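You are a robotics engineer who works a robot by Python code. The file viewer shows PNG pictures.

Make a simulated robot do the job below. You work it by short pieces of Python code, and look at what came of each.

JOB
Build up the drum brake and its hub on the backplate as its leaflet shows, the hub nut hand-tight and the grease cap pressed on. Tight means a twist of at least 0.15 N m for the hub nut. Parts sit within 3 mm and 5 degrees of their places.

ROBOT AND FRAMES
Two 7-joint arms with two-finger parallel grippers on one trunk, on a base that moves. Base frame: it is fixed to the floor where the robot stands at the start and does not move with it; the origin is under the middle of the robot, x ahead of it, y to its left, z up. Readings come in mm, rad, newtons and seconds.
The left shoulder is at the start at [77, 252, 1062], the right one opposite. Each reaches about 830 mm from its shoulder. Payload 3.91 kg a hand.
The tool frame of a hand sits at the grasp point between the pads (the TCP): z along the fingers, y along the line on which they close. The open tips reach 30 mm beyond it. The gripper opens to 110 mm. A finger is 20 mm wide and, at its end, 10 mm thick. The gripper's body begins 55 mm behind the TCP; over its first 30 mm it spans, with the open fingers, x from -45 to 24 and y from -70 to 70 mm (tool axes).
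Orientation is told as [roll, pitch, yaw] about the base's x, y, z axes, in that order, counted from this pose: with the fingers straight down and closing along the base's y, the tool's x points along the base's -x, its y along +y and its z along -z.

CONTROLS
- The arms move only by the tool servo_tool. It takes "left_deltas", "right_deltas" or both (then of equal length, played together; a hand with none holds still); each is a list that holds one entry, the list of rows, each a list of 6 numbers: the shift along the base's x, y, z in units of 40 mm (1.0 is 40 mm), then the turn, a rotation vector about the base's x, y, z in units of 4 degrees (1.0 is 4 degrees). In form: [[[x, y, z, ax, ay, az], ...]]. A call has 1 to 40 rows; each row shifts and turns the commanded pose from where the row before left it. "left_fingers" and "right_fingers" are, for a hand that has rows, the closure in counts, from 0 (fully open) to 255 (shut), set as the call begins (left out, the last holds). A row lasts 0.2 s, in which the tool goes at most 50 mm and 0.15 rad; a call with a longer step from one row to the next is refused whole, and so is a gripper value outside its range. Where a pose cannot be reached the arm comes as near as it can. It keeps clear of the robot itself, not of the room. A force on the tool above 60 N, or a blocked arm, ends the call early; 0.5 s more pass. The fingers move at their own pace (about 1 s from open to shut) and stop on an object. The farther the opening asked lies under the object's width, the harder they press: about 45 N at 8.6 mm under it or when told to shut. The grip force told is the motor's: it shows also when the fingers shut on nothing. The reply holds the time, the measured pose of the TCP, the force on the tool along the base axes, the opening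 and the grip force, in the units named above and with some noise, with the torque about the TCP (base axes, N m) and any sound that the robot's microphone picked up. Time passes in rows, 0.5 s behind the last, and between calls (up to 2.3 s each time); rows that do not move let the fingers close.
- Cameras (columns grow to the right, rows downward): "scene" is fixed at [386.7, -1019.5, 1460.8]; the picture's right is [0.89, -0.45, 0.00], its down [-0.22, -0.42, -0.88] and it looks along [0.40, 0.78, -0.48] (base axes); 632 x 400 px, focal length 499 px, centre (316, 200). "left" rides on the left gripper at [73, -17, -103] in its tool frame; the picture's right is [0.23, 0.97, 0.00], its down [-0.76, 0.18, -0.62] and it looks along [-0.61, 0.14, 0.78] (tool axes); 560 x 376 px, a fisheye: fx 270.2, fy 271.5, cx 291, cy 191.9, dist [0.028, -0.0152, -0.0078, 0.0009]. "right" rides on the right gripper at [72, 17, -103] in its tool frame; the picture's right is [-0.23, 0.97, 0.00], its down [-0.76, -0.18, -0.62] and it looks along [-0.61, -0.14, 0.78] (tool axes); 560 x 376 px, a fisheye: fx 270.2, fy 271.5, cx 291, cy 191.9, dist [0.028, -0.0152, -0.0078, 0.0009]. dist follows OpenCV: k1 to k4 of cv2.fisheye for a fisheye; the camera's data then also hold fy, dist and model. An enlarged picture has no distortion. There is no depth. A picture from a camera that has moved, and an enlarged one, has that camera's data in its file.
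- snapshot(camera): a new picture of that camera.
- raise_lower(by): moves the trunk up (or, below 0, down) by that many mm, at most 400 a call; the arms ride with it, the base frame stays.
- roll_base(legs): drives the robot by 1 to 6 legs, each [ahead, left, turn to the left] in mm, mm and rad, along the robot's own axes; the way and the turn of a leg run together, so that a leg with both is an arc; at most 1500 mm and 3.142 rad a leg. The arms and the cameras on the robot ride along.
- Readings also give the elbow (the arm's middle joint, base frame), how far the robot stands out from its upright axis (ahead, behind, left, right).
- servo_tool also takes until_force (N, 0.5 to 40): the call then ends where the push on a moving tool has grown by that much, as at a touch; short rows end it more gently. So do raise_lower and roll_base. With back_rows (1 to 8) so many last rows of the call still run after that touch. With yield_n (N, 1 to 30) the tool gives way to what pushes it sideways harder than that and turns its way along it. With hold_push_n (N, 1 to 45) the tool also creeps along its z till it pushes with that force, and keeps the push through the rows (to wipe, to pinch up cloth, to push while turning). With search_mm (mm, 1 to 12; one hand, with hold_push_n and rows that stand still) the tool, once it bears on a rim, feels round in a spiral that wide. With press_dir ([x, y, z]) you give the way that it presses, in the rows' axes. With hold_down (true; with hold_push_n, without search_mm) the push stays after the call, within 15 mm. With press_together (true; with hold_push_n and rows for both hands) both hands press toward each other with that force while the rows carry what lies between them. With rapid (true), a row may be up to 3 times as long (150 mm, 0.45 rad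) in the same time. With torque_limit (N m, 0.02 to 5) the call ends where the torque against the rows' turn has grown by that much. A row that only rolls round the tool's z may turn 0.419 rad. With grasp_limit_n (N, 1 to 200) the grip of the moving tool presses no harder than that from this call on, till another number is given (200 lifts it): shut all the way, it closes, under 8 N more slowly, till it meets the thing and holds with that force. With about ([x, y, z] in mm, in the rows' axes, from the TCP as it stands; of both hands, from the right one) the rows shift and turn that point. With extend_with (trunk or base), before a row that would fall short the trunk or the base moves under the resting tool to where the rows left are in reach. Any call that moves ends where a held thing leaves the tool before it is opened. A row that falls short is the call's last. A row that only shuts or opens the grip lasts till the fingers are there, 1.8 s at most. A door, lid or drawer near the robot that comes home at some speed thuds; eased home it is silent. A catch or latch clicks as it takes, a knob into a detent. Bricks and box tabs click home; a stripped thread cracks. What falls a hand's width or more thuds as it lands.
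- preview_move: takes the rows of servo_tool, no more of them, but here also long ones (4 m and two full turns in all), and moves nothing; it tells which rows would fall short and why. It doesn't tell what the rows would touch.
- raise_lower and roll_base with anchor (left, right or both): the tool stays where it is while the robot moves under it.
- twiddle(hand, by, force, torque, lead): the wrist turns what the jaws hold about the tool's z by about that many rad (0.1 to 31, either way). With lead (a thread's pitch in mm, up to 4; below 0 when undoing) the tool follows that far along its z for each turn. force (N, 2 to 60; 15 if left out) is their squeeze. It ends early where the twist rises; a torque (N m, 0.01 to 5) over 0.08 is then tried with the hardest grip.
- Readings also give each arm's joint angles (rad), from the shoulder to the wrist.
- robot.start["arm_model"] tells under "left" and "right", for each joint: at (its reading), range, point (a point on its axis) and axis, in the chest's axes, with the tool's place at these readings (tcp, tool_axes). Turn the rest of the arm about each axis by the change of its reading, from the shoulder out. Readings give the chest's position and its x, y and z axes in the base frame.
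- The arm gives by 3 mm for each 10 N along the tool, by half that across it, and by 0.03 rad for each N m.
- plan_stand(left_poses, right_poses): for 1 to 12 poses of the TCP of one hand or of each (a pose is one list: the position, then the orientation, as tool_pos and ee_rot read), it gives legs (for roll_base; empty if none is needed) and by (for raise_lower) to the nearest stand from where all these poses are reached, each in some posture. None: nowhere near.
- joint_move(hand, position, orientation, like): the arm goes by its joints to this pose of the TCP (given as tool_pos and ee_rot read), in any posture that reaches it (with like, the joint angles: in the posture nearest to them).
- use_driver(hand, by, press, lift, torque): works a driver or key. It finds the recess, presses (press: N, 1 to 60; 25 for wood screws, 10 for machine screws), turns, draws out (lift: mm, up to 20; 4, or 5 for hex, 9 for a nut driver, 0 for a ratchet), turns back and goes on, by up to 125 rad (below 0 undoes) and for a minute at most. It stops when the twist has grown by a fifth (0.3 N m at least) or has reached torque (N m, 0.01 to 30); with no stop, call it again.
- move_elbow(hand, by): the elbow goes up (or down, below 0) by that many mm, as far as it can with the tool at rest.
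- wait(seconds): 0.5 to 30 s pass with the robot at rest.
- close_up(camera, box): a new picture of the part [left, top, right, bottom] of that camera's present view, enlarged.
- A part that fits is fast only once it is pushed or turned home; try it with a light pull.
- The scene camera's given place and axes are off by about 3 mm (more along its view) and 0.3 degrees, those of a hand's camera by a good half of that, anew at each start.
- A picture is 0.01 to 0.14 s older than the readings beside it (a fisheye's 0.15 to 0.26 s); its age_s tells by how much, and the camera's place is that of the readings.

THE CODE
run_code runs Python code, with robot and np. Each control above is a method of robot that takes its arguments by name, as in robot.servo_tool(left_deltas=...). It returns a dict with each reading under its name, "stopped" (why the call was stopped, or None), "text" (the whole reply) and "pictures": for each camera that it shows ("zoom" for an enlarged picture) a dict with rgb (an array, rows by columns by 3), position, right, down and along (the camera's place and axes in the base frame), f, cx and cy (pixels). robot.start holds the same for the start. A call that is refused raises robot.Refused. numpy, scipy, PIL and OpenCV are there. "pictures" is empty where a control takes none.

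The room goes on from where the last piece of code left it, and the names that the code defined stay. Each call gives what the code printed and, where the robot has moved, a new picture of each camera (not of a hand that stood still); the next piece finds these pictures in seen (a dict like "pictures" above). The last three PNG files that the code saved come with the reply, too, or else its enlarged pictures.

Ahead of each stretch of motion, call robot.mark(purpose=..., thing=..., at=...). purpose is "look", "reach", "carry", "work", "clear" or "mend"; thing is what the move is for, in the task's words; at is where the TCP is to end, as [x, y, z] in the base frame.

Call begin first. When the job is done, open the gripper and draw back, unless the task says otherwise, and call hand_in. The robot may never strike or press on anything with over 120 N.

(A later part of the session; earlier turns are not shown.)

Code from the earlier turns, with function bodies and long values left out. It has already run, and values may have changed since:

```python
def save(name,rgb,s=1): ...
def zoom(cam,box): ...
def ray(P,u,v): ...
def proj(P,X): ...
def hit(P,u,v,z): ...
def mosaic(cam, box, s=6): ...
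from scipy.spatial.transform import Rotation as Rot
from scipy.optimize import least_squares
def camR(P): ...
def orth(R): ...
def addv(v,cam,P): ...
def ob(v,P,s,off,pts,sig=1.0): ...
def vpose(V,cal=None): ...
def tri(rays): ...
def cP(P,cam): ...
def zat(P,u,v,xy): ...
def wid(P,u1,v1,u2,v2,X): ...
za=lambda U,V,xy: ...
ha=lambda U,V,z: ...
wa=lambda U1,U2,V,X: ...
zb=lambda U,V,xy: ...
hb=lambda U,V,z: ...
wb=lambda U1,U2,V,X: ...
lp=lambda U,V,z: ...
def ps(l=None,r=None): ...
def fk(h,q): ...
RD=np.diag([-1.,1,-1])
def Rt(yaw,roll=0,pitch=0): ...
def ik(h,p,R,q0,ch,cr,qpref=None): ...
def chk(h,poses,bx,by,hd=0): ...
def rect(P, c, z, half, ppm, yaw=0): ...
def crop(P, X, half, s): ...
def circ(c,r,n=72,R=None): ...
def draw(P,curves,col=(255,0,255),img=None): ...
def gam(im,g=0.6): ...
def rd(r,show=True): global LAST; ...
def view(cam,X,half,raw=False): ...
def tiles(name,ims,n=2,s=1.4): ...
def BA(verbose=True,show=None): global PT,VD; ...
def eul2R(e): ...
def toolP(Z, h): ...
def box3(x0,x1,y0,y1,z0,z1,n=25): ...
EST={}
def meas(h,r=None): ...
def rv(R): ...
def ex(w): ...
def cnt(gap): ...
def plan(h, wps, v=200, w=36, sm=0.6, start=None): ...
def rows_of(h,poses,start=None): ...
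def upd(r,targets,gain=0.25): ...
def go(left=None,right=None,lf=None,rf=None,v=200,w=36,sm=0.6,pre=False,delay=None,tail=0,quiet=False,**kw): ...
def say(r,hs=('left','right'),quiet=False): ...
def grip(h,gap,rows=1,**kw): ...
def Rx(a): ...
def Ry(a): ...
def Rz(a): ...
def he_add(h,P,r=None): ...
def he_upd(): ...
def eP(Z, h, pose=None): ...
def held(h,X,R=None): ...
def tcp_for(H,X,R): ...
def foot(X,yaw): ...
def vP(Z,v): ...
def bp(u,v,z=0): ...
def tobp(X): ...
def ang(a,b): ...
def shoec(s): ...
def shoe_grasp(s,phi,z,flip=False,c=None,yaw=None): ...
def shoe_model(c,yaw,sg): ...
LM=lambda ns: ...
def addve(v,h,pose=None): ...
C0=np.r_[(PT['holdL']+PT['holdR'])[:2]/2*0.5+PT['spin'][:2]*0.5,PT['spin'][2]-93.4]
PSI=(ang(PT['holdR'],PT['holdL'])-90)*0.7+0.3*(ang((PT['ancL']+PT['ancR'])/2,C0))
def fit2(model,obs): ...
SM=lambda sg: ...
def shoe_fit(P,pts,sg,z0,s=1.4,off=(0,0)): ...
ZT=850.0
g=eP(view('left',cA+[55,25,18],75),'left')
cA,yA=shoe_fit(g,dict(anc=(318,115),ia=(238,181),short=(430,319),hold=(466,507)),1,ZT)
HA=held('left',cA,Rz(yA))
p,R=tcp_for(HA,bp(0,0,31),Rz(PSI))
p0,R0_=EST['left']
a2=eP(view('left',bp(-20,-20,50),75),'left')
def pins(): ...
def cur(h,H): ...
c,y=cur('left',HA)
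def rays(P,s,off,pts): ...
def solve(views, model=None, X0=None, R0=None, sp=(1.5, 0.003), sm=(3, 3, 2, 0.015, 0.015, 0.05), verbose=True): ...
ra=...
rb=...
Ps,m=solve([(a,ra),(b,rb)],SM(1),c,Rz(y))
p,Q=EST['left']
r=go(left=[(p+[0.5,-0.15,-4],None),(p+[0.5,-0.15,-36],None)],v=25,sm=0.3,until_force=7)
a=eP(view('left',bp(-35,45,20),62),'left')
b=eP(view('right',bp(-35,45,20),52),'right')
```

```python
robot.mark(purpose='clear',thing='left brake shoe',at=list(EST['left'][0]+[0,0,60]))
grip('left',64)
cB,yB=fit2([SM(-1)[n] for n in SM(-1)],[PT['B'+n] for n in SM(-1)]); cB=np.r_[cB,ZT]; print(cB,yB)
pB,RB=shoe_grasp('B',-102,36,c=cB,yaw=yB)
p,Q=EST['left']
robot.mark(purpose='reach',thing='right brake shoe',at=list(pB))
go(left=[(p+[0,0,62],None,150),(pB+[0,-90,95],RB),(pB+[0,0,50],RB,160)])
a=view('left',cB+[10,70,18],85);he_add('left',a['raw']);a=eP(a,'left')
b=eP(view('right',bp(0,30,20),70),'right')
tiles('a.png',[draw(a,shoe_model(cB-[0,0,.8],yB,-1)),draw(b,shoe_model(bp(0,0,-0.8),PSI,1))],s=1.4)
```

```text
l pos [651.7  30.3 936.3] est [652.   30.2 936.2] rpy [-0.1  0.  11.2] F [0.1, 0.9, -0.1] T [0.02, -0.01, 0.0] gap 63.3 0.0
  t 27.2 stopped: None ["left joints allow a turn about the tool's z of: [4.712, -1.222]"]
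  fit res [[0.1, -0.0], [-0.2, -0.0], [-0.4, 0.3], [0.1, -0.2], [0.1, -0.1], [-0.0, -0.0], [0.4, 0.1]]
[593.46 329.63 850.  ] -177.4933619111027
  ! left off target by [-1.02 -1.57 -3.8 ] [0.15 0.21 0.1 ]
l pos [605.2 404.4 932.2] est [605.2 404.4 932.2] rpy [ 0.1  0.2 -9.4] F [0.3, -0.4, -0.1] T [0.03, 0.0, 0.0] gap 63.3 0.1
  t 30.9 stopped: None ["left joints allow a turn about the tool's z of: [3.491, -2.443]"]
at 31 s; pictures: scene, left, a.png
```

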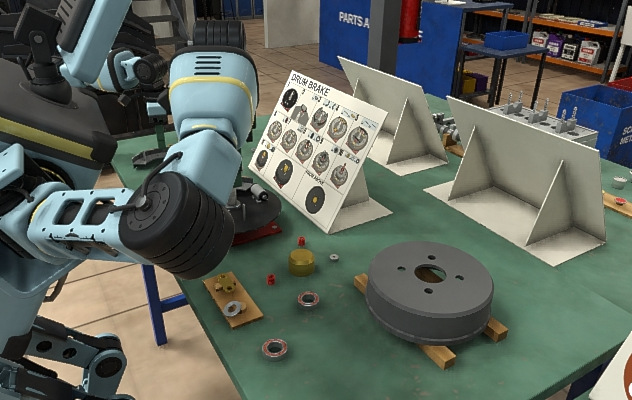

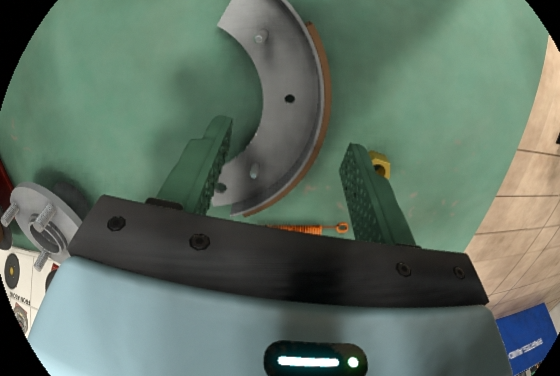

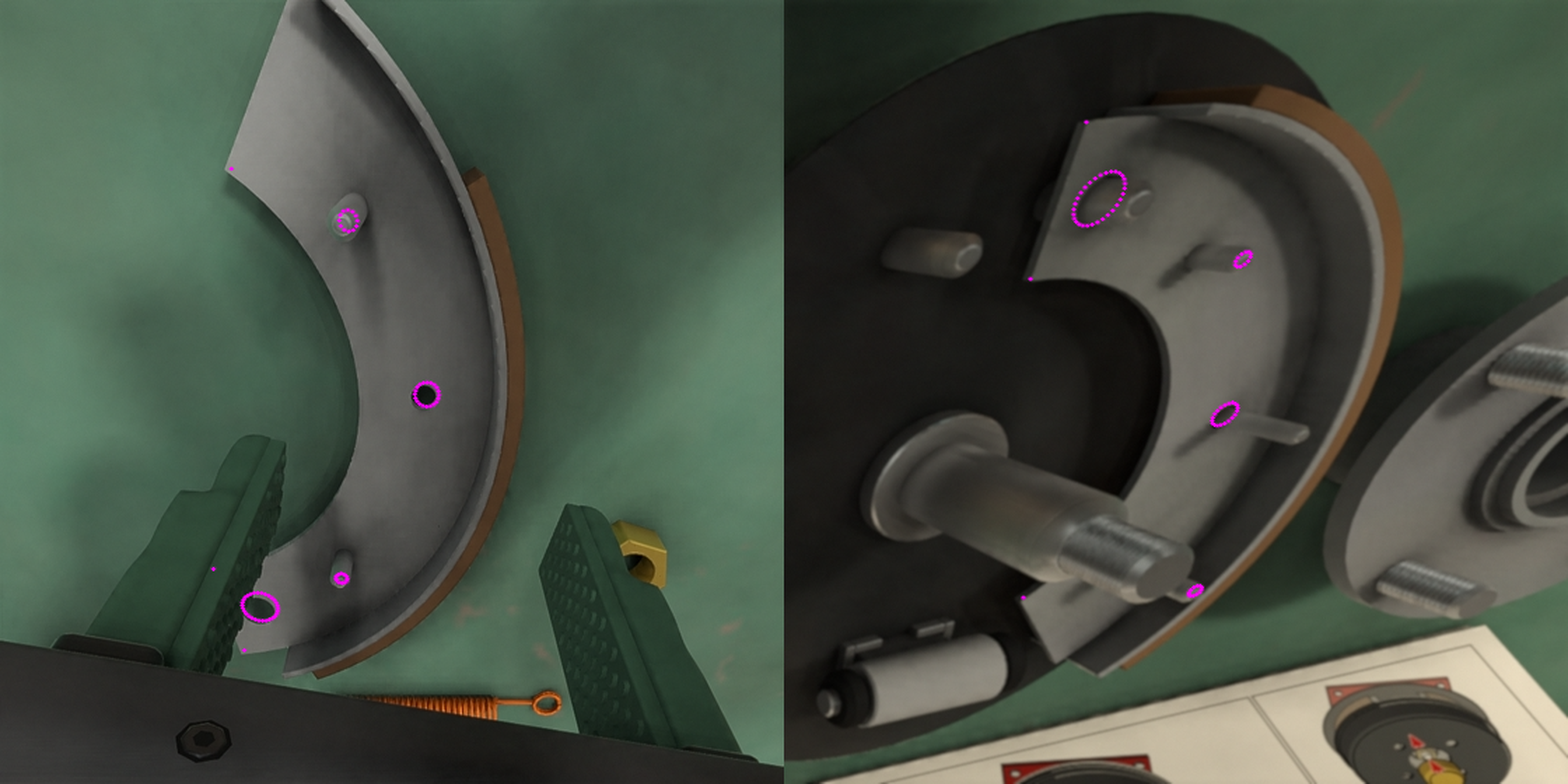

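```python
cB,yB=shoe_fit(a,dict(it=(226,169),long=(344,222),hold=(425,395),short=(340,579),anc=(259,608)),-1,ZT); print(cB,yB)
pB,RB=shoe_grasp('B',-102,36,c=cB,yaw=yB)
go(left=[(pB,RB)],v=110,sm=0.4)
grip('left',0)
g=eP(view('left',cB+[-10,70,18],62),'left'); tiles('a.png',[draw(g,shoe_model(cB-[0,0,0.8],yB,-1))],n=1)
```

```text
fit res [[-0.2, -0.3], [0.0, 0.1], [0.0, 0.2], [0.2, 0.0], [0.1, -0.0]]
[593.92 328.92 850.  ] -177.24199953948033
l pos [607.5 406.1 887.5] est [606.6 405.5 886.4] rpy [ 0.  -0.2 -9.2] F [0.3, -0.4, -0.1] T [-0.02, 0.03, 0.0] gap 63.3 0.1
  t 32.1 stopped: None ["left joints allow a turn about the tool's z of: [3.491, -2.443]"]
l pos [607.6 406.2 887.4] est [606.9 405.7 886.6] rpy [-0.1 -0.2 -9.2] F [0.1, 0.2, -0.1] T [0.06, 0.0, 0.05] gap 42.0 39.9
  t 33.2 stopped: None ["left joints allow a turn about the tool's z of: [3.491, -2.443]"]
at 33 s; pictures: scene, left, a.png
```

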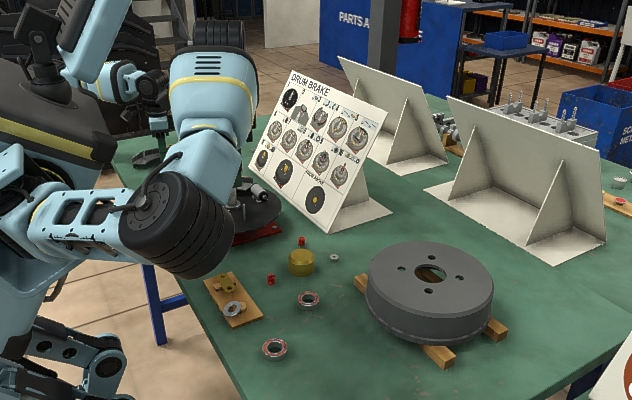

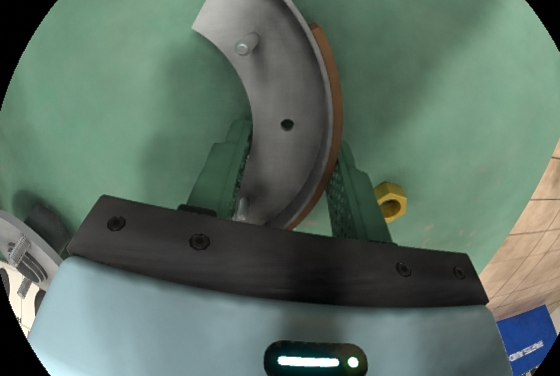

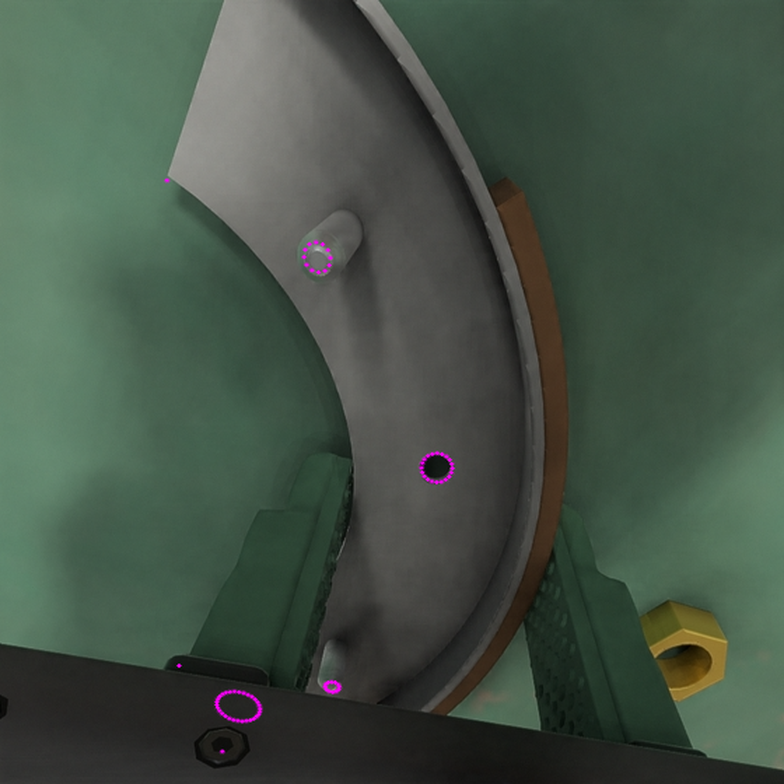

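```python
cB,yB=shoe_fit(g,dict(it=(169,176),long=(318,260),hold=(436,467),short=(331,684)),-1,ZT); print(cB,yB)
HB=held('left',cB,Rz(yB))
p,R=tcp_for(HB,bp(0,0,31),Rz(PSI)); print(p)
p0,Q0=EST['left']
wl=[(p0+[0,0,55],Rz(-5)@Q0,160),([625,190,1045],Rz(-85)@Q0),([650,-50,1058],Rz(-165)@Q0),(p+[0,0,68],R),(p,R,110)]
go(left=wl,pre=True,w=40)
robot.mark(purpose='carry',thing='right brake shoe',at=list(p-[0,0,31]))
go(left=wl,w=40)
a=eP(view('left',bp(10,-30,40),65),'left'); b=eP(view('right',bp(-35,-35,40),62),'right')
c,y=cur('left',HB)
ML_=shoe_model(bp(0,0,-0.8),PSI,1)
tiles('a.png',[draw(x,shoe_model(c-[0,0,0.8],y,-1),(0,255,255),draw(x,pins(),img=gam(x['rgb'],0.8))) for x in (a,b)])
```

```text
fit res [[-0.1, 0.2], [0.6, -0.1], [-0.0, -0.2], [-0.4, 0.1]]
[593.19 328.82 850.  ] -177.65557175132543
[ 656.97 -123.93  968.48]
30 rows every row is in reach
l pos [ 656.5 -125.1  970.8] est [ 656.8 -124.2  969.1] rpy [ -0.2  -0.2 172.3] F [0.1, -0.8, -2.6] T [0.0, 0.01, 0.02] gap 42.2 40.2
  t 39.6 stopped: None ["left joints allow a turn about the tool's z of: [1.222, -4.887]"]
at 40 s; pictures: scene, left, a.png
```

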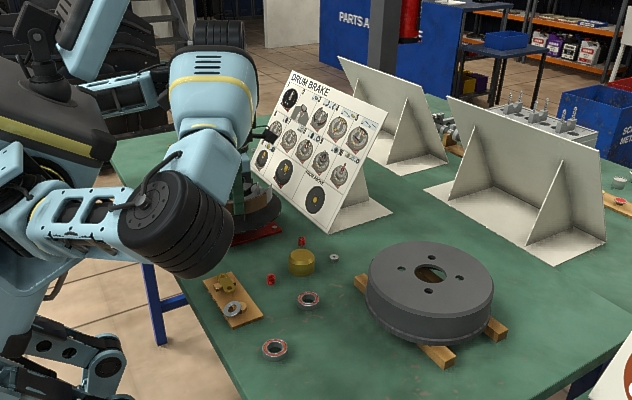

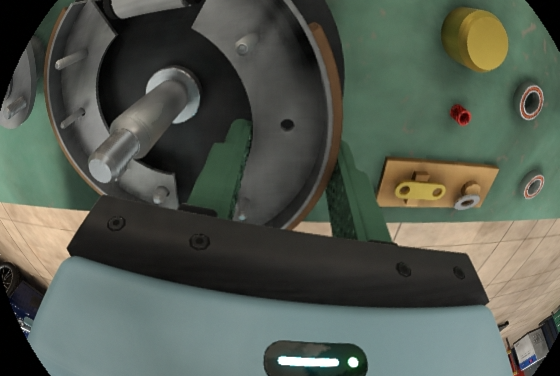

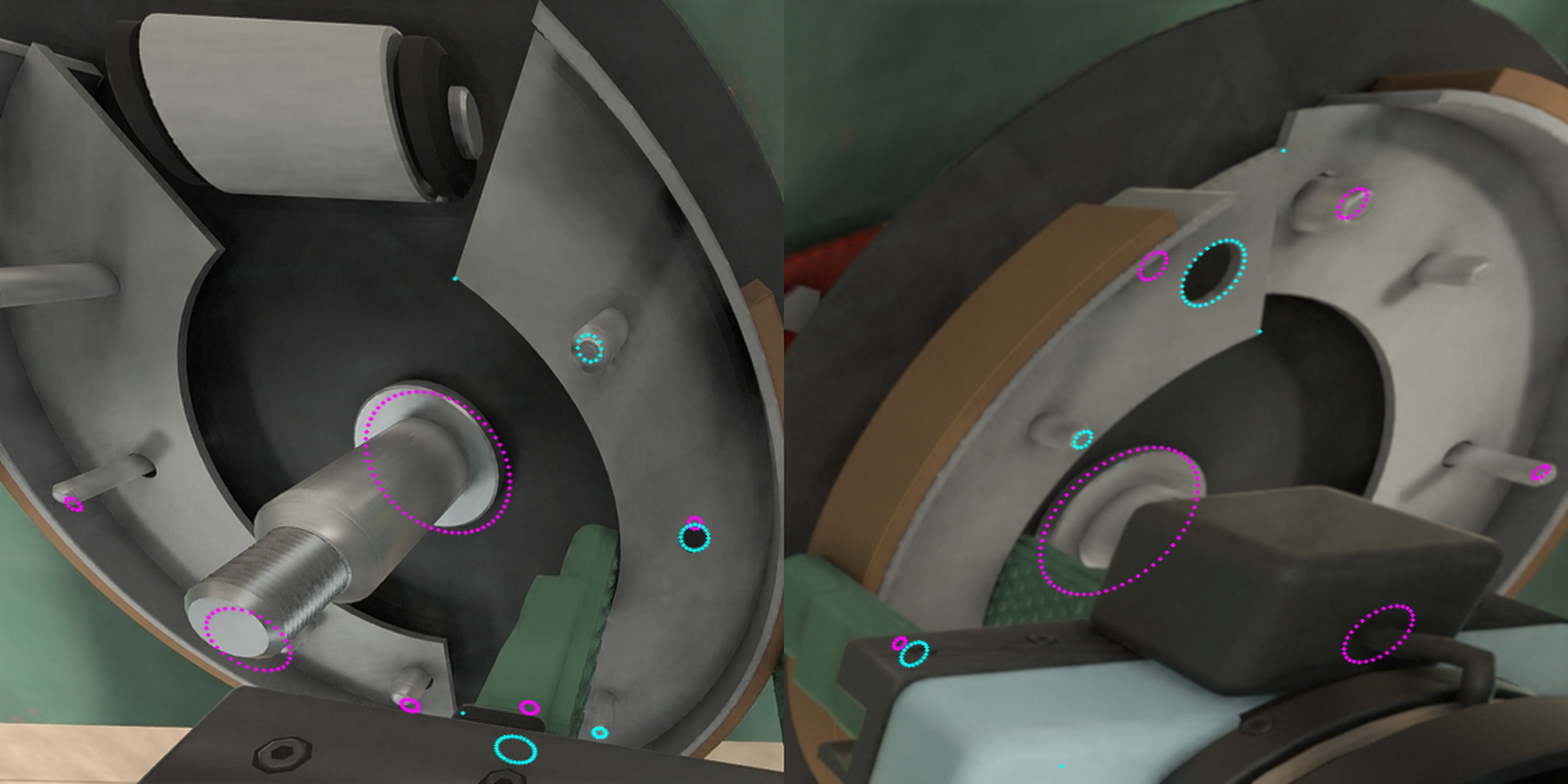

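```python
a2=eP(view('left',[630,-320,865],105),'left'); tiles('a.png',[draw(a2,LM(PT.keys()))],n=1)
```

```text
at 40 s; pictures: a.png
```

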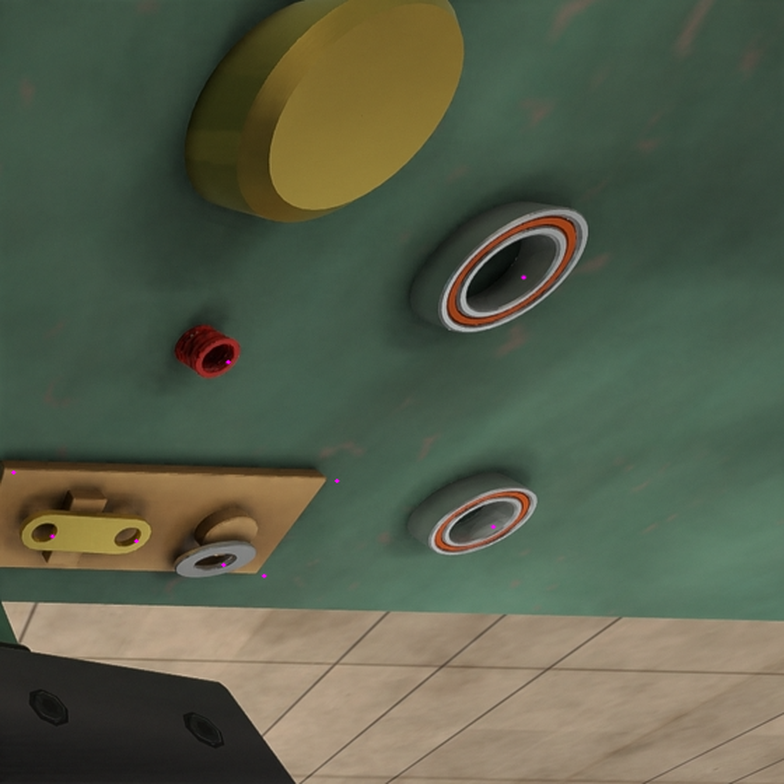

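```python
he_upd()
addve('L3','left')
pl=dict(spin=(229,627),holdL=(62,497),ancL=(403,698)); pl2=dict(spr1=(217,357),brN=(512,271),brF=(483,522),lk2=(44,532),lk1=(127,537),washer=(215,560),bd4=(327,476),bd1=(256,573),bd3=(4,468))
ob('L3',a,1.4,(0,0),pl,1.5); ob('L3',a2,1.4,(0,0),pl2,1.5)
def rebase():
    global C0,PSI,ZT
    C0=np.r_[(PT['holdL']+PT['holdR'])[:2]/2*0.5+PT['spin'][:2]*0.5,PT['spin'][2]-93.4]; PSI=(ang(PT['holdR'],PT['holdL'])-90)*0.7+0.3*(ang((PT['ancL']+PT['ancR'])/2,C0)); ZT=C0[2]-50.8; print(C0,PSI)
BA(show=['spin','holdL','holdR','ancL','ancR','lk1','lk2','eye1','eye2']); rebase()
a=eP(a,'left');a2=eP(a2,'left');b=eP(b,'right')
ra=rays(a,1.4,(0,0),dict(pl,it=(456,279),long=(589,351),hold=(694,537),short=(598,729)))+rays(a2,1.4,(0,0),pl2)
rb=rays(b,1.4,(784,0),dict(ancL=(1356,204),holdL=(1546,472),anc=(1212,273),ia=(1259,331),short=(1081,438)))
Ps,m=solve([(a,ra),(b,rb)],SM(-1),c,Rz(y))
for n,t in (('anc','ancR'),('hold','holdR')): print(n,m[0]+m[1]@SM(-1)[n]-PT[t])
```

```text
rms 0.5218344439586663
{'scene': array([-0.97,  0.57, -3.15, -1.55,  3.16, -9.52]), 'left': array([ 0.72,  1.79,  2.12,  0.5 ,  2.99, -1.36]), 'right': array([ 1.08,  0.49,  1.5 ,  1.37, -2.25,  0.5 ])}
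{'L0': array([ 0.08, -0.36,  0.05,  0.14, -0.27,  0.01]), 'R0': array([ 0.15, -0.48,  0.19, -0.12, -0.13,  0.23]), 'L1': array([ 1.2 ,  0.35, -0.85, -0.32, -0.1 ,  0.6 ]), 'R1': array([ 0.43,  0.03,  0.47, -0.18, -0.37,  0.55]), 'L2': array([-0.9 ,  0.6 , -0.1 ,  0.7 ,  0.03, -0.26]), 'R2': array([-0.35,  0.76, -1.02,  0.21,  0.83, -1.83]), 'L3': array([-0.27, -0.9 ,  1.24, -0.07,  0.13, -0.02])}
  big L0 st1 [-1.11  2.28]
spin 669.5,-45.4,994.0; holdL 664.8,28.8,940.8; holdR 674.7,-119.7,941.2; ancL 596.4,-30.1,929.7; ancR 599.1,-70.0,929.7; lk1 581.6,-289.4,870.2; lk2 580.4,-249.3,869.9; eye1 771.6,316.9,863.3; eye2 762.6,434.3,862.4
[669.6  -45.44 900.62] 3.755922365437037
 rms 0.46 [] cam corr [-0.2 -0.9  1.3  0.   0.4 -0.1 -0.3 -1.2 -0.   0.1  0.6 -0.7]
 part at [668.57 -48.62 933.34] bp [-1.23 -3.11 32.73] rpy [ 0.12 -0.08  3.29] sd [0.4 0.4 0.7 7.9 7.  5. ]
anc [-1.14 -2.7  20.5 ]
hold [-1.6  -3.05  8.98]
at 40 s; pictures: none, as the robot has not moved
```

```python
def yawof(R): return np.degrees(np.arctan2(R[1,0],R[0,0]))
def align(h,X,yaw,Xt,yawt):
    p,Q=EST[h]; D=Rz((yawt-yaw+180)%360-180); q=np.array(Xt)+D@(p-np.array(X)); q[2]=p[2]
    print(' align shift',q-p,'turn',yawof(D).round(2)); return q,D@Q
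q,Q=align('left',m[0],yawof(m[1]),C0,PSI)
z0=q[2]
r=go(left=[(q+[0,0,-1],Q,10),(q+[0,0,-36],None)],v=25,sm=0.3,until_force=7)
print(z0-r['left_tool_pos'][2])
a=eP(view('left',bp(10,-45,20),62),'left'); b=eP(view('right',bp(-35,-35,20),52),'right');tiles('a.png',[gam(a['rgb']),gam(b['rgb'])],s=1.0)
```

```text
align shift [1.64 3.09 0.  ] turn 0.47
  ! left off target by [0.61 0.03 3.84] [0.11 0.04 0.17]
l pos [ 659.1 -121.1  936.9] est [ 659.1 -121.1  936.9] rpy [ -0.2  -0.2 172.8] F [-1.0, -0.9, -1.5] T [-0.02, 0.01, 0.0] gap 42.2 39.6
  t 42.6 stopped: stopped in row 11 (left hand): the force on the tool changed by as much as was asked; the commanded pose now lies on the row's line, as far along as the tool got ["left joints allow a turn about the tool's z of: [1.222, -4.712]", "stopped in row 11 (left hand): the force on the tool changed by as much as was asked; the commanded pose now lies on the row's line, as far along as the tool got"]
32.16155334973553
at 43 s; pictures: scene, left, a.png
```

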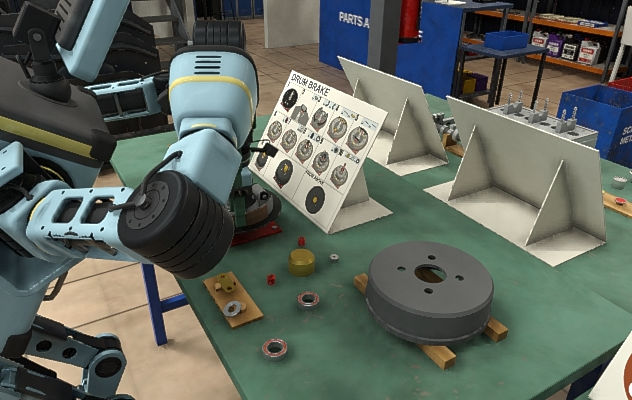

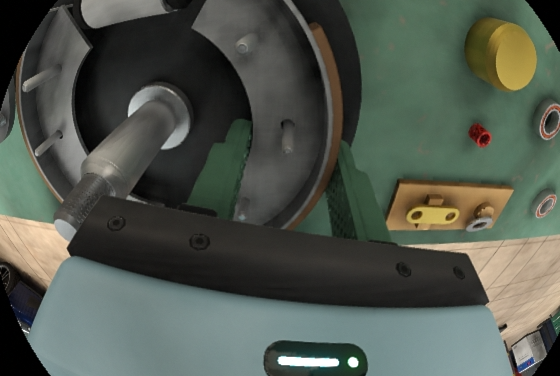

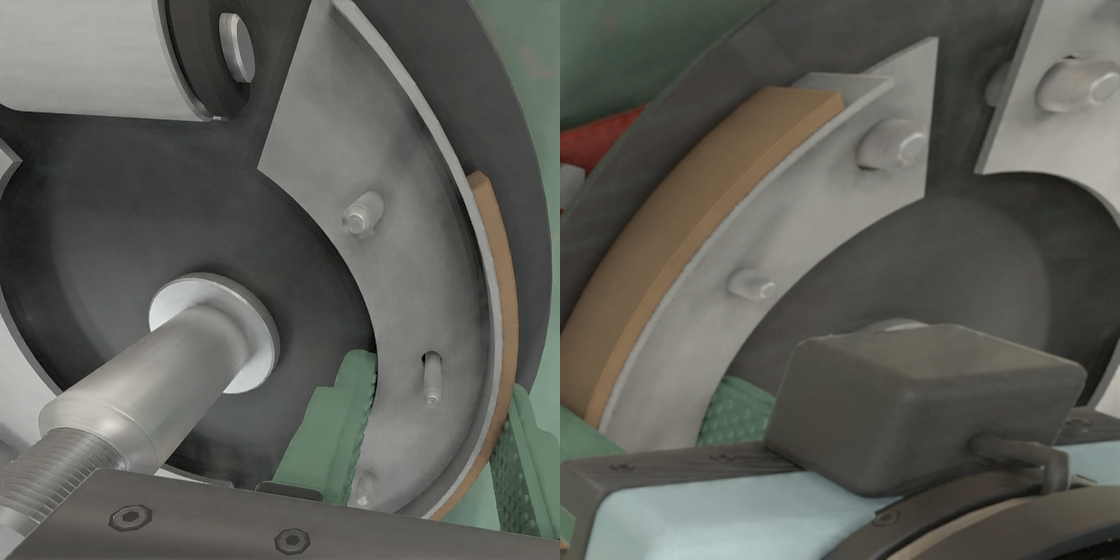

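```python
robot.mark(purpose='clear',thing='right brake shoe',at=list(EST['left'][0]+[0,0,100]))
grip('left',60)
def bar_grasp(e1,e2,v,z):
    e1=np.array(e1);e2=np.array(e2);y=ang(e1,e2)-90; c=(e1+e2)/2; c[2]=ZT
    return c+Rz(y)@[0,v,z],Rt(y-90),c,y
pS,RS,cS,yS=bar_grasp(PT['eye1'],PT['eye2'],-16,31.7)
p,Q=EST['left']
robot.mark(purpose='reach',thing='strut',at=list(pS))
r=go(left=[(p+[0,0,112],None,170),([700,40,1055],Rz(35)@Q),(pS+[0,-50,85],RS),(pS+[0,0,45],RS,150)],w=40)
a=view('left',cS+[0,0,8],72);he_add('left',a['raw']);a=eP(a,'left')
b=eP(view('right',bp(0,0,30),85),'right')
LM_=shoe_model(bp(0,0,-0.8),PSI,1)+shoe_model(bp(0,0,-0.8),PSI,-1)
tiles('a.png',[draw(a,LM(PT.keys())),draw(b,LM_)],s=1.4)
```

```text
l pos [ 659.9 -120.   937.6] est [ 659.3 -120.8  937.1] rpy [ -0.2  -0.2 172.8] F [0.3, 1.1, -0.2] T [-0.01, 0.01, 0.01] gap 59.7 0.1
  t 43.1 stopped: None ["left joints allow a turn about the tool's z of: [1.222, -4.712]"]
l pos [766.9 360.6 924.4] est [768.  359.9 926. ] rpy [  0.1  -0.1 -85.4] F [0.4, 0.6, -0.1] T [0.02, -0.01, 0.0] gap 59.7 0.0
  t 47.8 stopped: None ["left joints allow a turn about the tool's z of: [2.094, -3.84]"]
at 48 s; pictures: scene, left, a.png
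```

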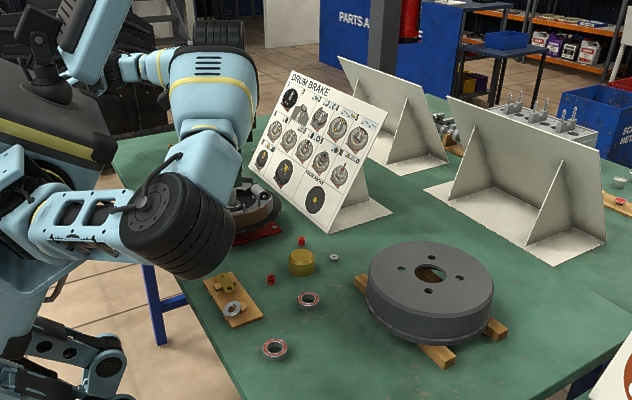

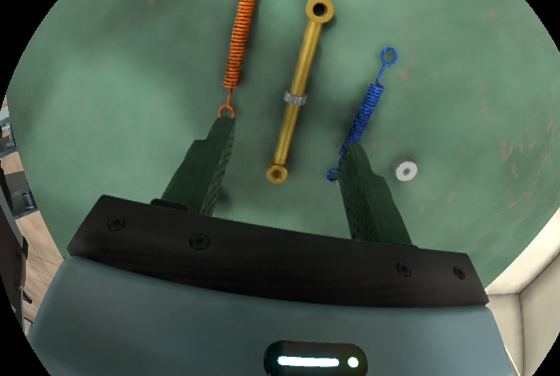

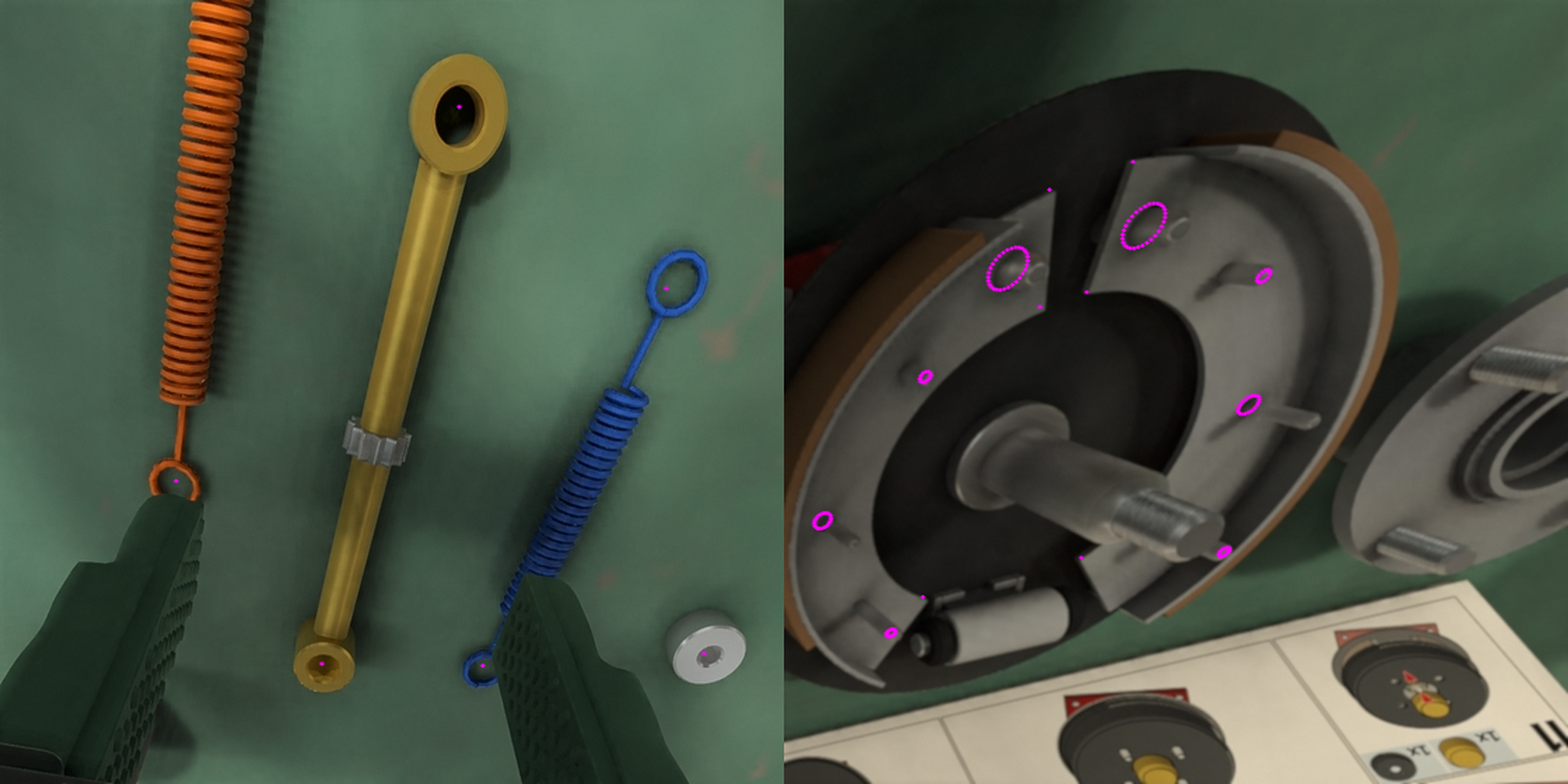

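```python
addve('L4','left')
p4=dict(eye2=(459,114),eye1=(323,667),bl2=(678,283),bl1=(482,668),cupL=(710,655),or1=(176,483))
ob('L4',a,1.4,(0,0),p4,1.5); BA(show=['spin','eye1','eye2','bl1','bl2','or1','or2','cupL']); rebase()
a=eP(a,'left'); print(VD['L4'])
E=[hit(a,*np.array(p4[n])/1.4,PT[n][2]-VD['L4'][2]) for n in ('eye1','eye2')]; print(E,np.linalg.norm(E[0]-E[1]))
pS,RS,cS,yS=bar_grasp(*E,-17,31.7-VD['L4'][2]); print(pS,yS)
r=go(left=[(pS+[0,0,8],RS,90),(pS,RS,30)],sm=0.4,lf=28)
grip('left',0,grasp_limit_n=30)
g=eP(view('left',cS+[0,20,8],55),'left'); tiles('a.png',[draw(g,[circ(E[1],7,40),circ(E[0],7,40)])],n=1)
```

```text
rms 0.5257671832553119
{'scene': array([-1.18,  0.65, -3.23, -1.31,  3.43, -9.49]), 'left': array([ 0.55,  1.78,  2.17,  0.27,  3.03, -1.23]), 'right': array([ 1.05,  0.51,  1.44,  1.12, -2.15,  0.84])}
{'L0': array([ 0.12, -0.29,  0.17,  0.18, -0.36, -0.08]), 'R0': array([ 0.17, -0.46,  0.16, -0.12, -0.14,  0.22]), 'L1': array([ 1.21,  0.39, -0.67, -0.29, -0.13,  0.57]), 'R1': array([ 0.41, -0.  ,  0.53, -0.16, -0.4 ,  0.55]), 'L2': array([-0.65,  0.65,  0.16,  0.82, -0.08, -0.26]), 'R2': array([-0.36,  0.77, -1.  ,  0.21,  0.84, -1.87]), 'L3': array([-0.17, -0.99,  1.39, -0.02,  0.07,  0.03]), 'L4': array([-0.22, -0.08, -0.57, -0.  ,  0.12,  0.06])}
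  big L0 st1 [-1.09  2.3 ]
spin 669.5,-45.4,994.2; eye1 771.6,316.6,863.8; eye2 762.4,433.2,863.4; bl1 817.1,321.4,851.4; bl2 816.4,422.0,851.2; or1 725.7,348.8,851.5; or2 718.6,464.9,851.8; cupL 870.1,348.0,858.2
[669.69 -45.45 900.82] 3.7468620809184405
[-0.22 -0.08 -0.57 -0.    0.12  0.06]
[array([771.9 , 316.62, 864.42]), array([762.69, 433.27, 863.99])] 117.01457751349258
[768.63 358.   882.29] 4.517385875154247
l pos [769.5 357.1 883.1] est [768.9 357.8 882.5] rpy [  0.1  -0.1 -85.4] F [-1.6, 0.0, 0.3] T [0.0, -0.02, 0.01] gap 27.7 0.0
  t 49.1 stopped: None ["left joints allow a turn about the tool's z of: [2.094, -3.84]"]
l pos [769.4 357.1 883.2] est [769.  357.6 882.7] rpy [  0.1  -0.2 -85.4] F [-0.6, 0.9, 2.4] T [0.01, 0.02, -0.01] gap 7.6 36.2
  t 50.4 stopped: None ["left joints allow a turn about the tool's z of: [2.094, -3.84]"]
at 50 s; pictures: scene, left, a.png
```

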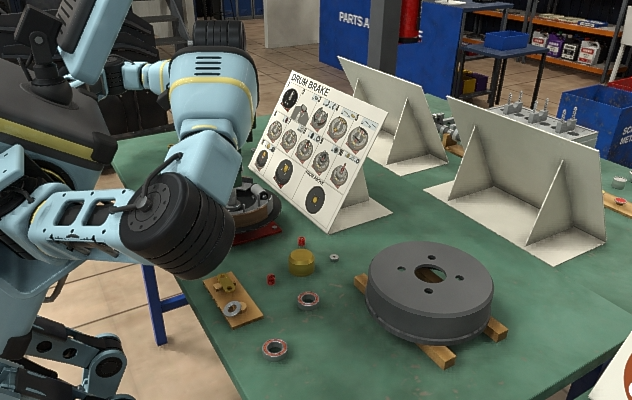

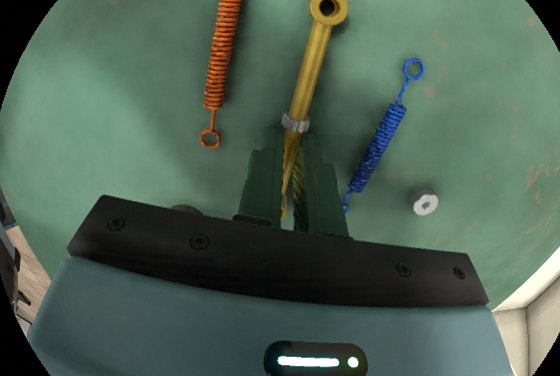

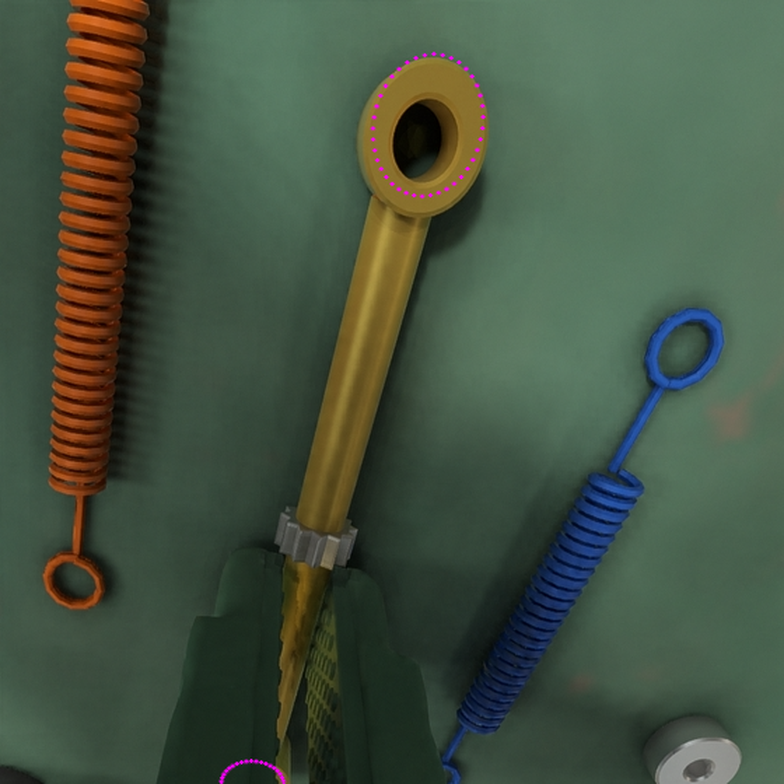

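```python
e2=hit(g,424/1.4,140/1.4,864.0); sw=hit(g,317/1.4,535/1.4,857.3); print(e2,sw,ang(sw,e2)-90,held('left',e2)[0],held('left',sw)[0])
yS=yawof(EST['left'][1]@RD)+90; yS=0.5*yS+0.5*(ang(sw,e2)-90); cS=e2-Rz(yS)@[0,58.3,13.5]
HS=held('left',cS,Rz(yS))
p,R=tcp_for(HS,bp(42.1,0,51),Rz(PSI)); print(p)
p0,Q0=EST['left']
robot.mark(purpose='carry',thing='strut',at=list(p-[0,0,34]))
go(left=[(p0+[0,0,60],None,160),([745,230,1005],R),(p+[0,10,24],R),(p,R,80)])
a=eP(view('left',bp(25,45,50),48),'left'); b=eP(view('right',bp(42,-20,50),55),'right')
STM=dict(e1=[0,-58.3,13.5],e2=[0,58.3,13.5],sw=[0,0,6.8])
def partc(c,y,L): return [np.array(c)+x@Rz(y).T for x in L]
STC=[circ(STM['e1'],7.5,40),circ(STM['e2'],7.5,40)]
c,y=cur('left',HS)
LM_=shoe_model(bp(0,0,-0.8),PSI,1)+shoe_model(bp(0,0,-0.8),PSI,-1)
tiles('a.png',[draw(x,partc(c,y,STC),(0,255,255),draw(x,pins()+LM_,img=gam(x['rgb'],0.8))) for x in (a,b)])
```

```text
[762.7  432.06 864.  ] [767.83 374.21 857.3 ] 5.074489227034988 [74.74 -0.39 18.6 ] [16.66  0.15 25.35]
[712.8  -59.09 983.99]
l pos [710.9 -61.1 983.5] est [712.3 -59.6 983.9] rpy [  0.2   0.2 -86.9] F [-0.3, 0.3, -1.3] T [-0.01, 0.01, -0.02] gap 7.6 35.7
  t 54.3 stopped: None ["left joints allow a turn about the tool's z of: [2.793, -3.491]"]
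at 54 s; pictures: scene, left, a.png
```

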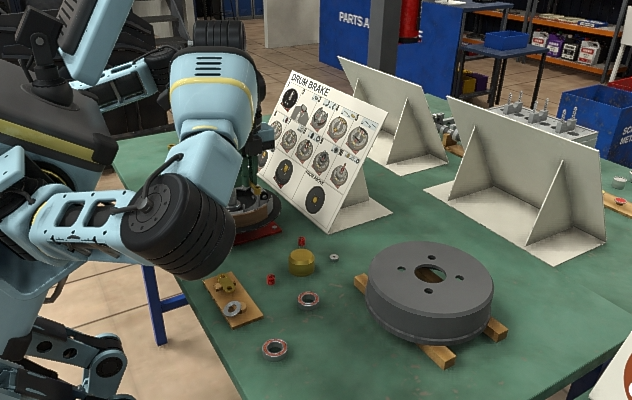

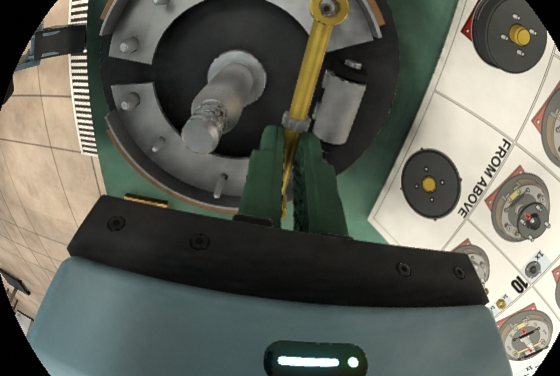

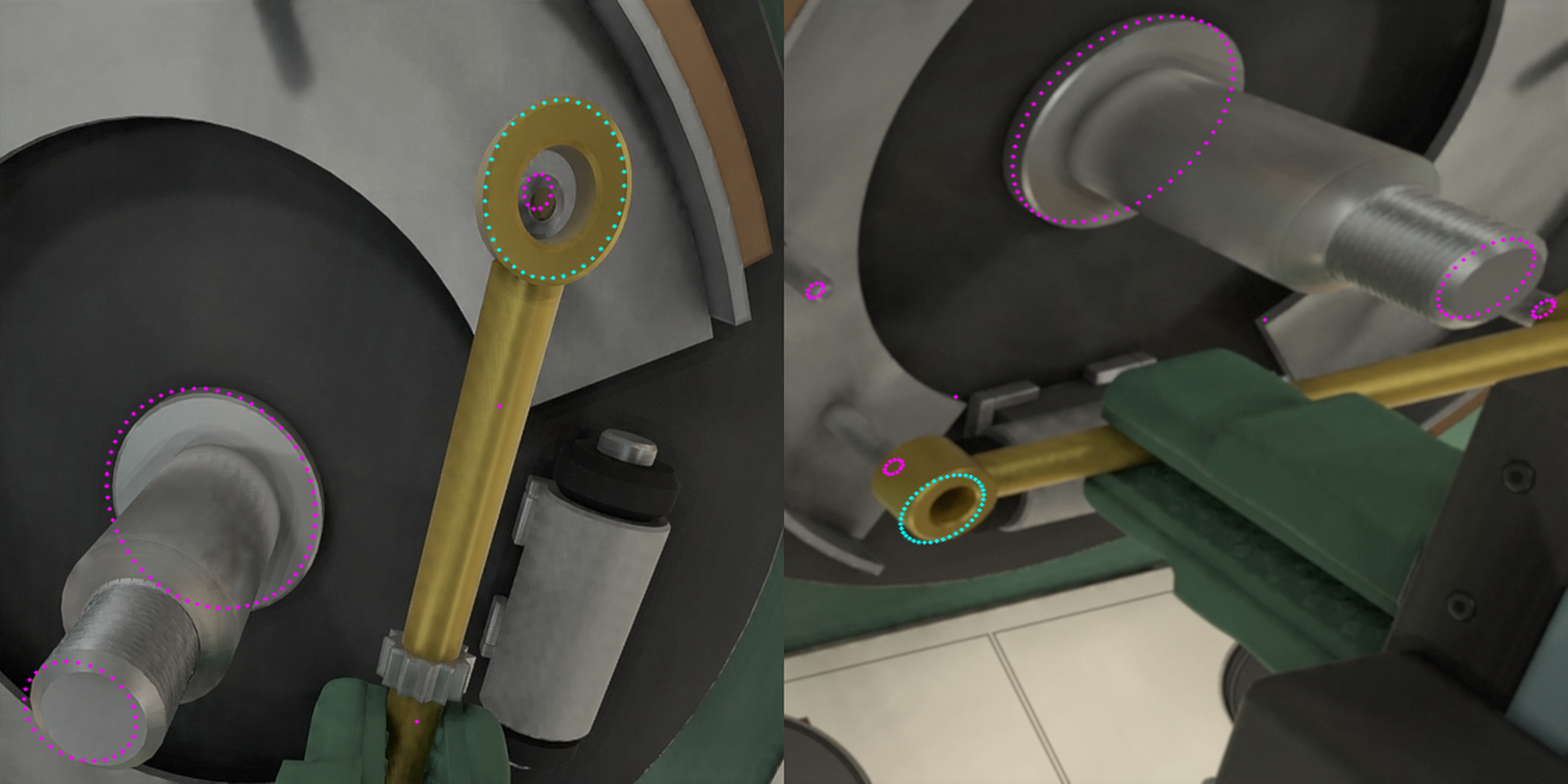

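```python
def add_placed():
    for sg,s in ((1,'L'),(-1,'R')):
        for n in ('long','short','it','ia','oa'): PT[n+s]=bp(*SM(sg)[n])
add_placed()
a2=eP(view('left',bp(-35,-25,40),62),'left'); b2=eP(view('right',bp(-30,20,30),58),'right')
tiles('a.png',[draw(x,LM(PT.keys()),img=gam(x['rgb'],0.8)) for x in (a2,b2)])
```

```text
at 54 s; pictures: a.png
```

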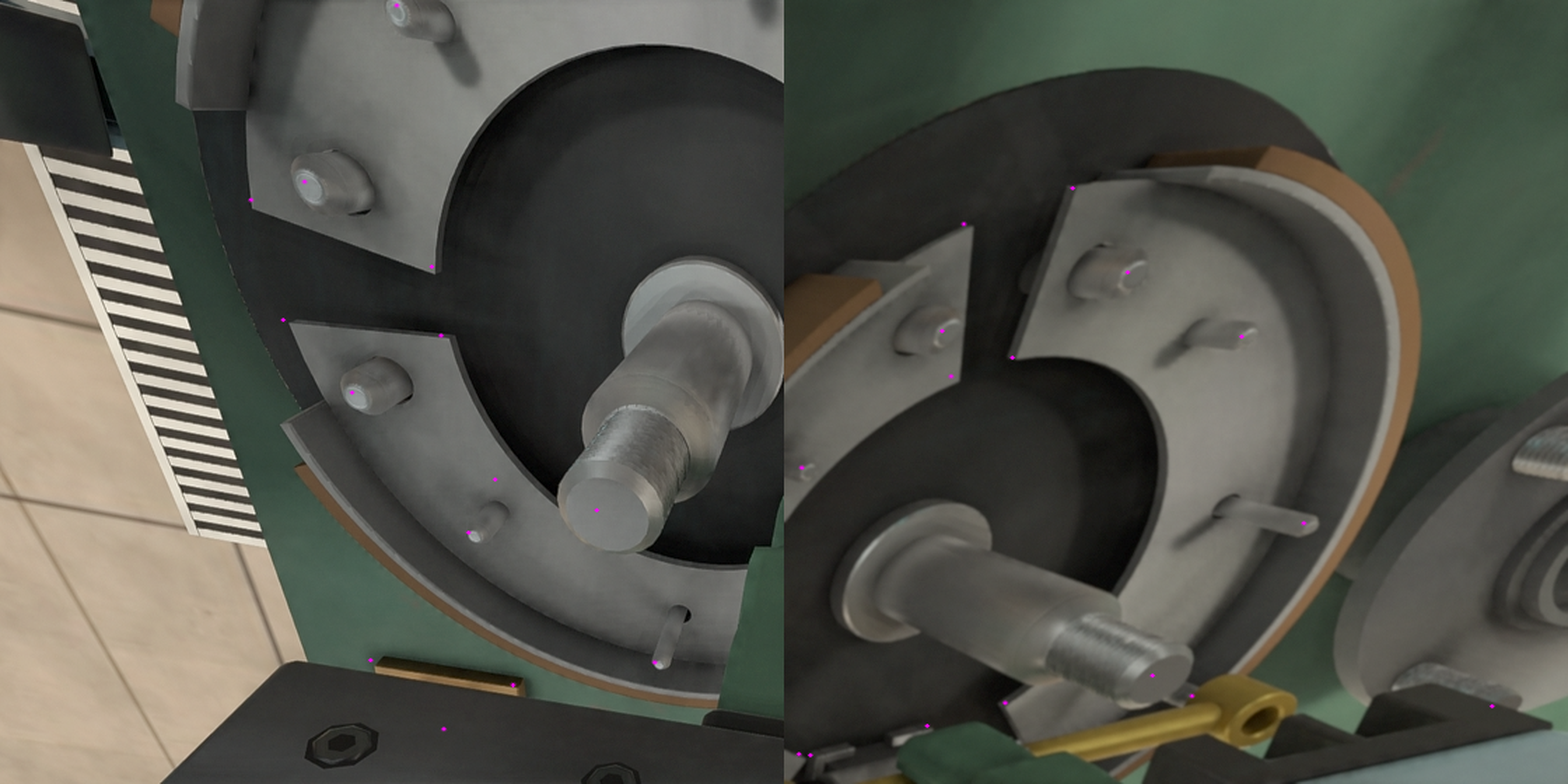

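```python
ra=rays(a,1.4,(0,0),dict(spin=(93,720),e2=(555,194),sw=(426,668)))+rays(a2,1.4,(0,0),dict(ancL=(309,187),ancR=(356,397),holdR=(660,665),spin=(606,514)))
rb=rays(b,1.4,(784,0),dict(spin=(1493,285),holdR=(822,287),e1=(953,508)))+rays(b2,1.4,(784,0),dict(ancL=(1134,272),ancR=(948,332),holdL=(1311,524),spin=(1163,682),e2=(1263,714)))
Ps,m=solve([(a,ra),(b,rb)],STM,c,Rz(y))
def like(Z,P):
    Q=dict(Z)
    for k in ('position','right','down','along'): Q[k]=P[k]
    return Q
def H_(Z,P,u,v,z,off=0,s=1.4): return hit(like(Z,P),(u-off)/s,v/s,C0[2]+z)
A_,B_=Ps
oR=[('short',H_(a2,A_,476,536,31)),('short',H_(b2,B_,807,471,31,784)),('ia',H_(a2,A_,455,338,17)),('ia',H_(b2,B_,960,381,17,784)),('oa',H_(a2,A_,290,324,17)),('oa',H_(b2,B_,973,227,17,784)),('it',H_(b,B_,965,400,17,784))]
oL=[('short',H_(a2,A_,398,13,31)),('short',H_(b2,B_,1248,337,31,784)),('ia',H_(a2,A_,436,272,17)),('ia',H_(b2,B_,1016,360,17,784)),('oa',H_(a2,A_,252,207,17)),('oa',H_(b2,B_,1076,187,17,784)),('it',H_(b,B_,1266,326,17,784)),('long',H_(a,A_,543,203,46))]
for sg,s,o in ((1,'L',oL),(-1,'R',oR)):
    t,th=fit2([SM(sg)[n] for n,_ in o],[x for _,x in o]); t=np.r_[t,C0[2]]
    print(s,tobp(t),th-PSI,[(n,tobp(x).round(1).tolist()[:2]) for n,x in o])
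    for n in ('long','short','it','ia','oa'): PT[n+s]=t+Rz(th)@SM(sg)[n]
for n,t in (('e1','longR'),('e2','longL')): print(n,tobp(m[0]+m[1]@STM[n]),tobp(PT[t]))
```

```text
rms 0.97 [('spin', [1.0, -1.7]), ('holdR', [-0.0, 2.6]), ('spin', [-2.2, -2.6])] cam corr [-1.7  0.1 -0.5  0.8 -1.8 -0.1 -0.5 -0.4 -0.5 -1.7 -0.5 -0.6]
 part at [709.96 -42.97 952.32] bp [40.35 -0.15 51.5 ] rpy [-0.05 -0.05  3.93] sd [ 0.4  0.3  0.5  6.8 14.7  6. ]
  fit res [[-0.8, -0.0], [0.2, 0.4], [0.0, 0.2], [0.6, 0.1], [-0.7, -0.2], [-0.1, -0.3], [1.1, -0.3], [-0.3, 0.0]]
L [-0.29 -0.64  0.  ] -0.04714606035626323 [('short', [-50.7, 49.4]), ('short', [-49.7, 49.8]), ('ia', [-56.9, 6.8]), ('ia', [-56.4, 6.7]), ('oa', [-92.2, 10.9]), ('oa', [-91.6, 10.9]), ('it', [48.8, 29.4]), ('long', [41.6, 57.6])]
  fit res [[-0.2, -0.4], [-0.2, -0.4], [1.0, 0.3], [0.3, 0.5], [-0.5, -0.5], [-0.1, 0.3], [-0.3, 0.2]]
R [0.98 0.45 0.  ] -0.07619260238237002 [('short', [-49.0, -49.8]), ('short', [-49.0, -49.9]), ('ia', [-54.7, -6.4]), ('ia', [-55.4, -6.2]), ('oa', [-90.7, -11.6]), ('oa', [-90.4, -10.9]), ('it', [48.6, -29.9])]
e1 [ 40.52 -58.44  65.05] [ 43.  -57.8  46. ]
e2 [40.15 58.16 64.95] [41.86 57.52 46.  ]
at 54 s; pictures: none, as the robot has not moved
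```

```python
def place(h,m,Xt,yawt,depth,f=6,v=25,lead=1):
    q,Q=align(h,m[0],yawof(m[1]),Xt,yawt); z0=q[2]
    r=go(**{h:[(q+[0,0,-lead],Q,10),(q+[0,0,-depth],None)]},v=v,sm=0.3,until_force=f)
    print(' went down',round(z0-r[h+'_tool_pos'][2],1)); return r
_say=say
def say(r,hs=('left','right'),quiet=False):
    for h in hs: print(h[0],'pos',np.array(r[h+'_tool_pos']),'est',EST[h][0].round(1),'rpy',np.degrees(r[h+'_ee_rot']).round(1),'F',r[h+'_contact_force'],'T',r[h+'_wrist_torque'],'gap',r[h+'_finger_gap'],r[h+'_gripper_force'])
    ex_=[l[:260] for l in r['text'].split('\n') if not l.startswith(('left_','right_','clock','trunk travel','robot x','stands','chest','left joints','right joints'))]
    if ex_: print('  t',r['clock'],ex_)
place('left',m,(PT['longL']+PT['longR'])/2,ang(PT['longR'],PT['longL'])-90-0.1,38)
a=eP(view('left',bp(35,35,25),45),'left'); b=eP(view('right',bp(42,-10,25),60),'right');tiles('a.png',[gam(a['rgb']),gam(b['rgb'])],s=1.1)
```

```text
align shift [2.16 0.16 0.  ] turn 0.28
  ! left off target by [0.22 1.43 3.94] [ 0.   -0.08 -0.12]
l pos [714.7 -58.  949.8] est [714.7 -58.  949.8] rpy [  0.2   0.  -86.5] F [-0.9, 0.0, 0.9] T [-0.01, 0.04, 0.0] gap 7.6 35.9
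  t 57.1 ["stopped in row 11 (left hand): the force on the tool changed by as much as was asked; the commanded pose now lies on the row's line, as far along as the tool got"]
 went down 34.1
at 57 s; pictures: scene, left, a.png
```

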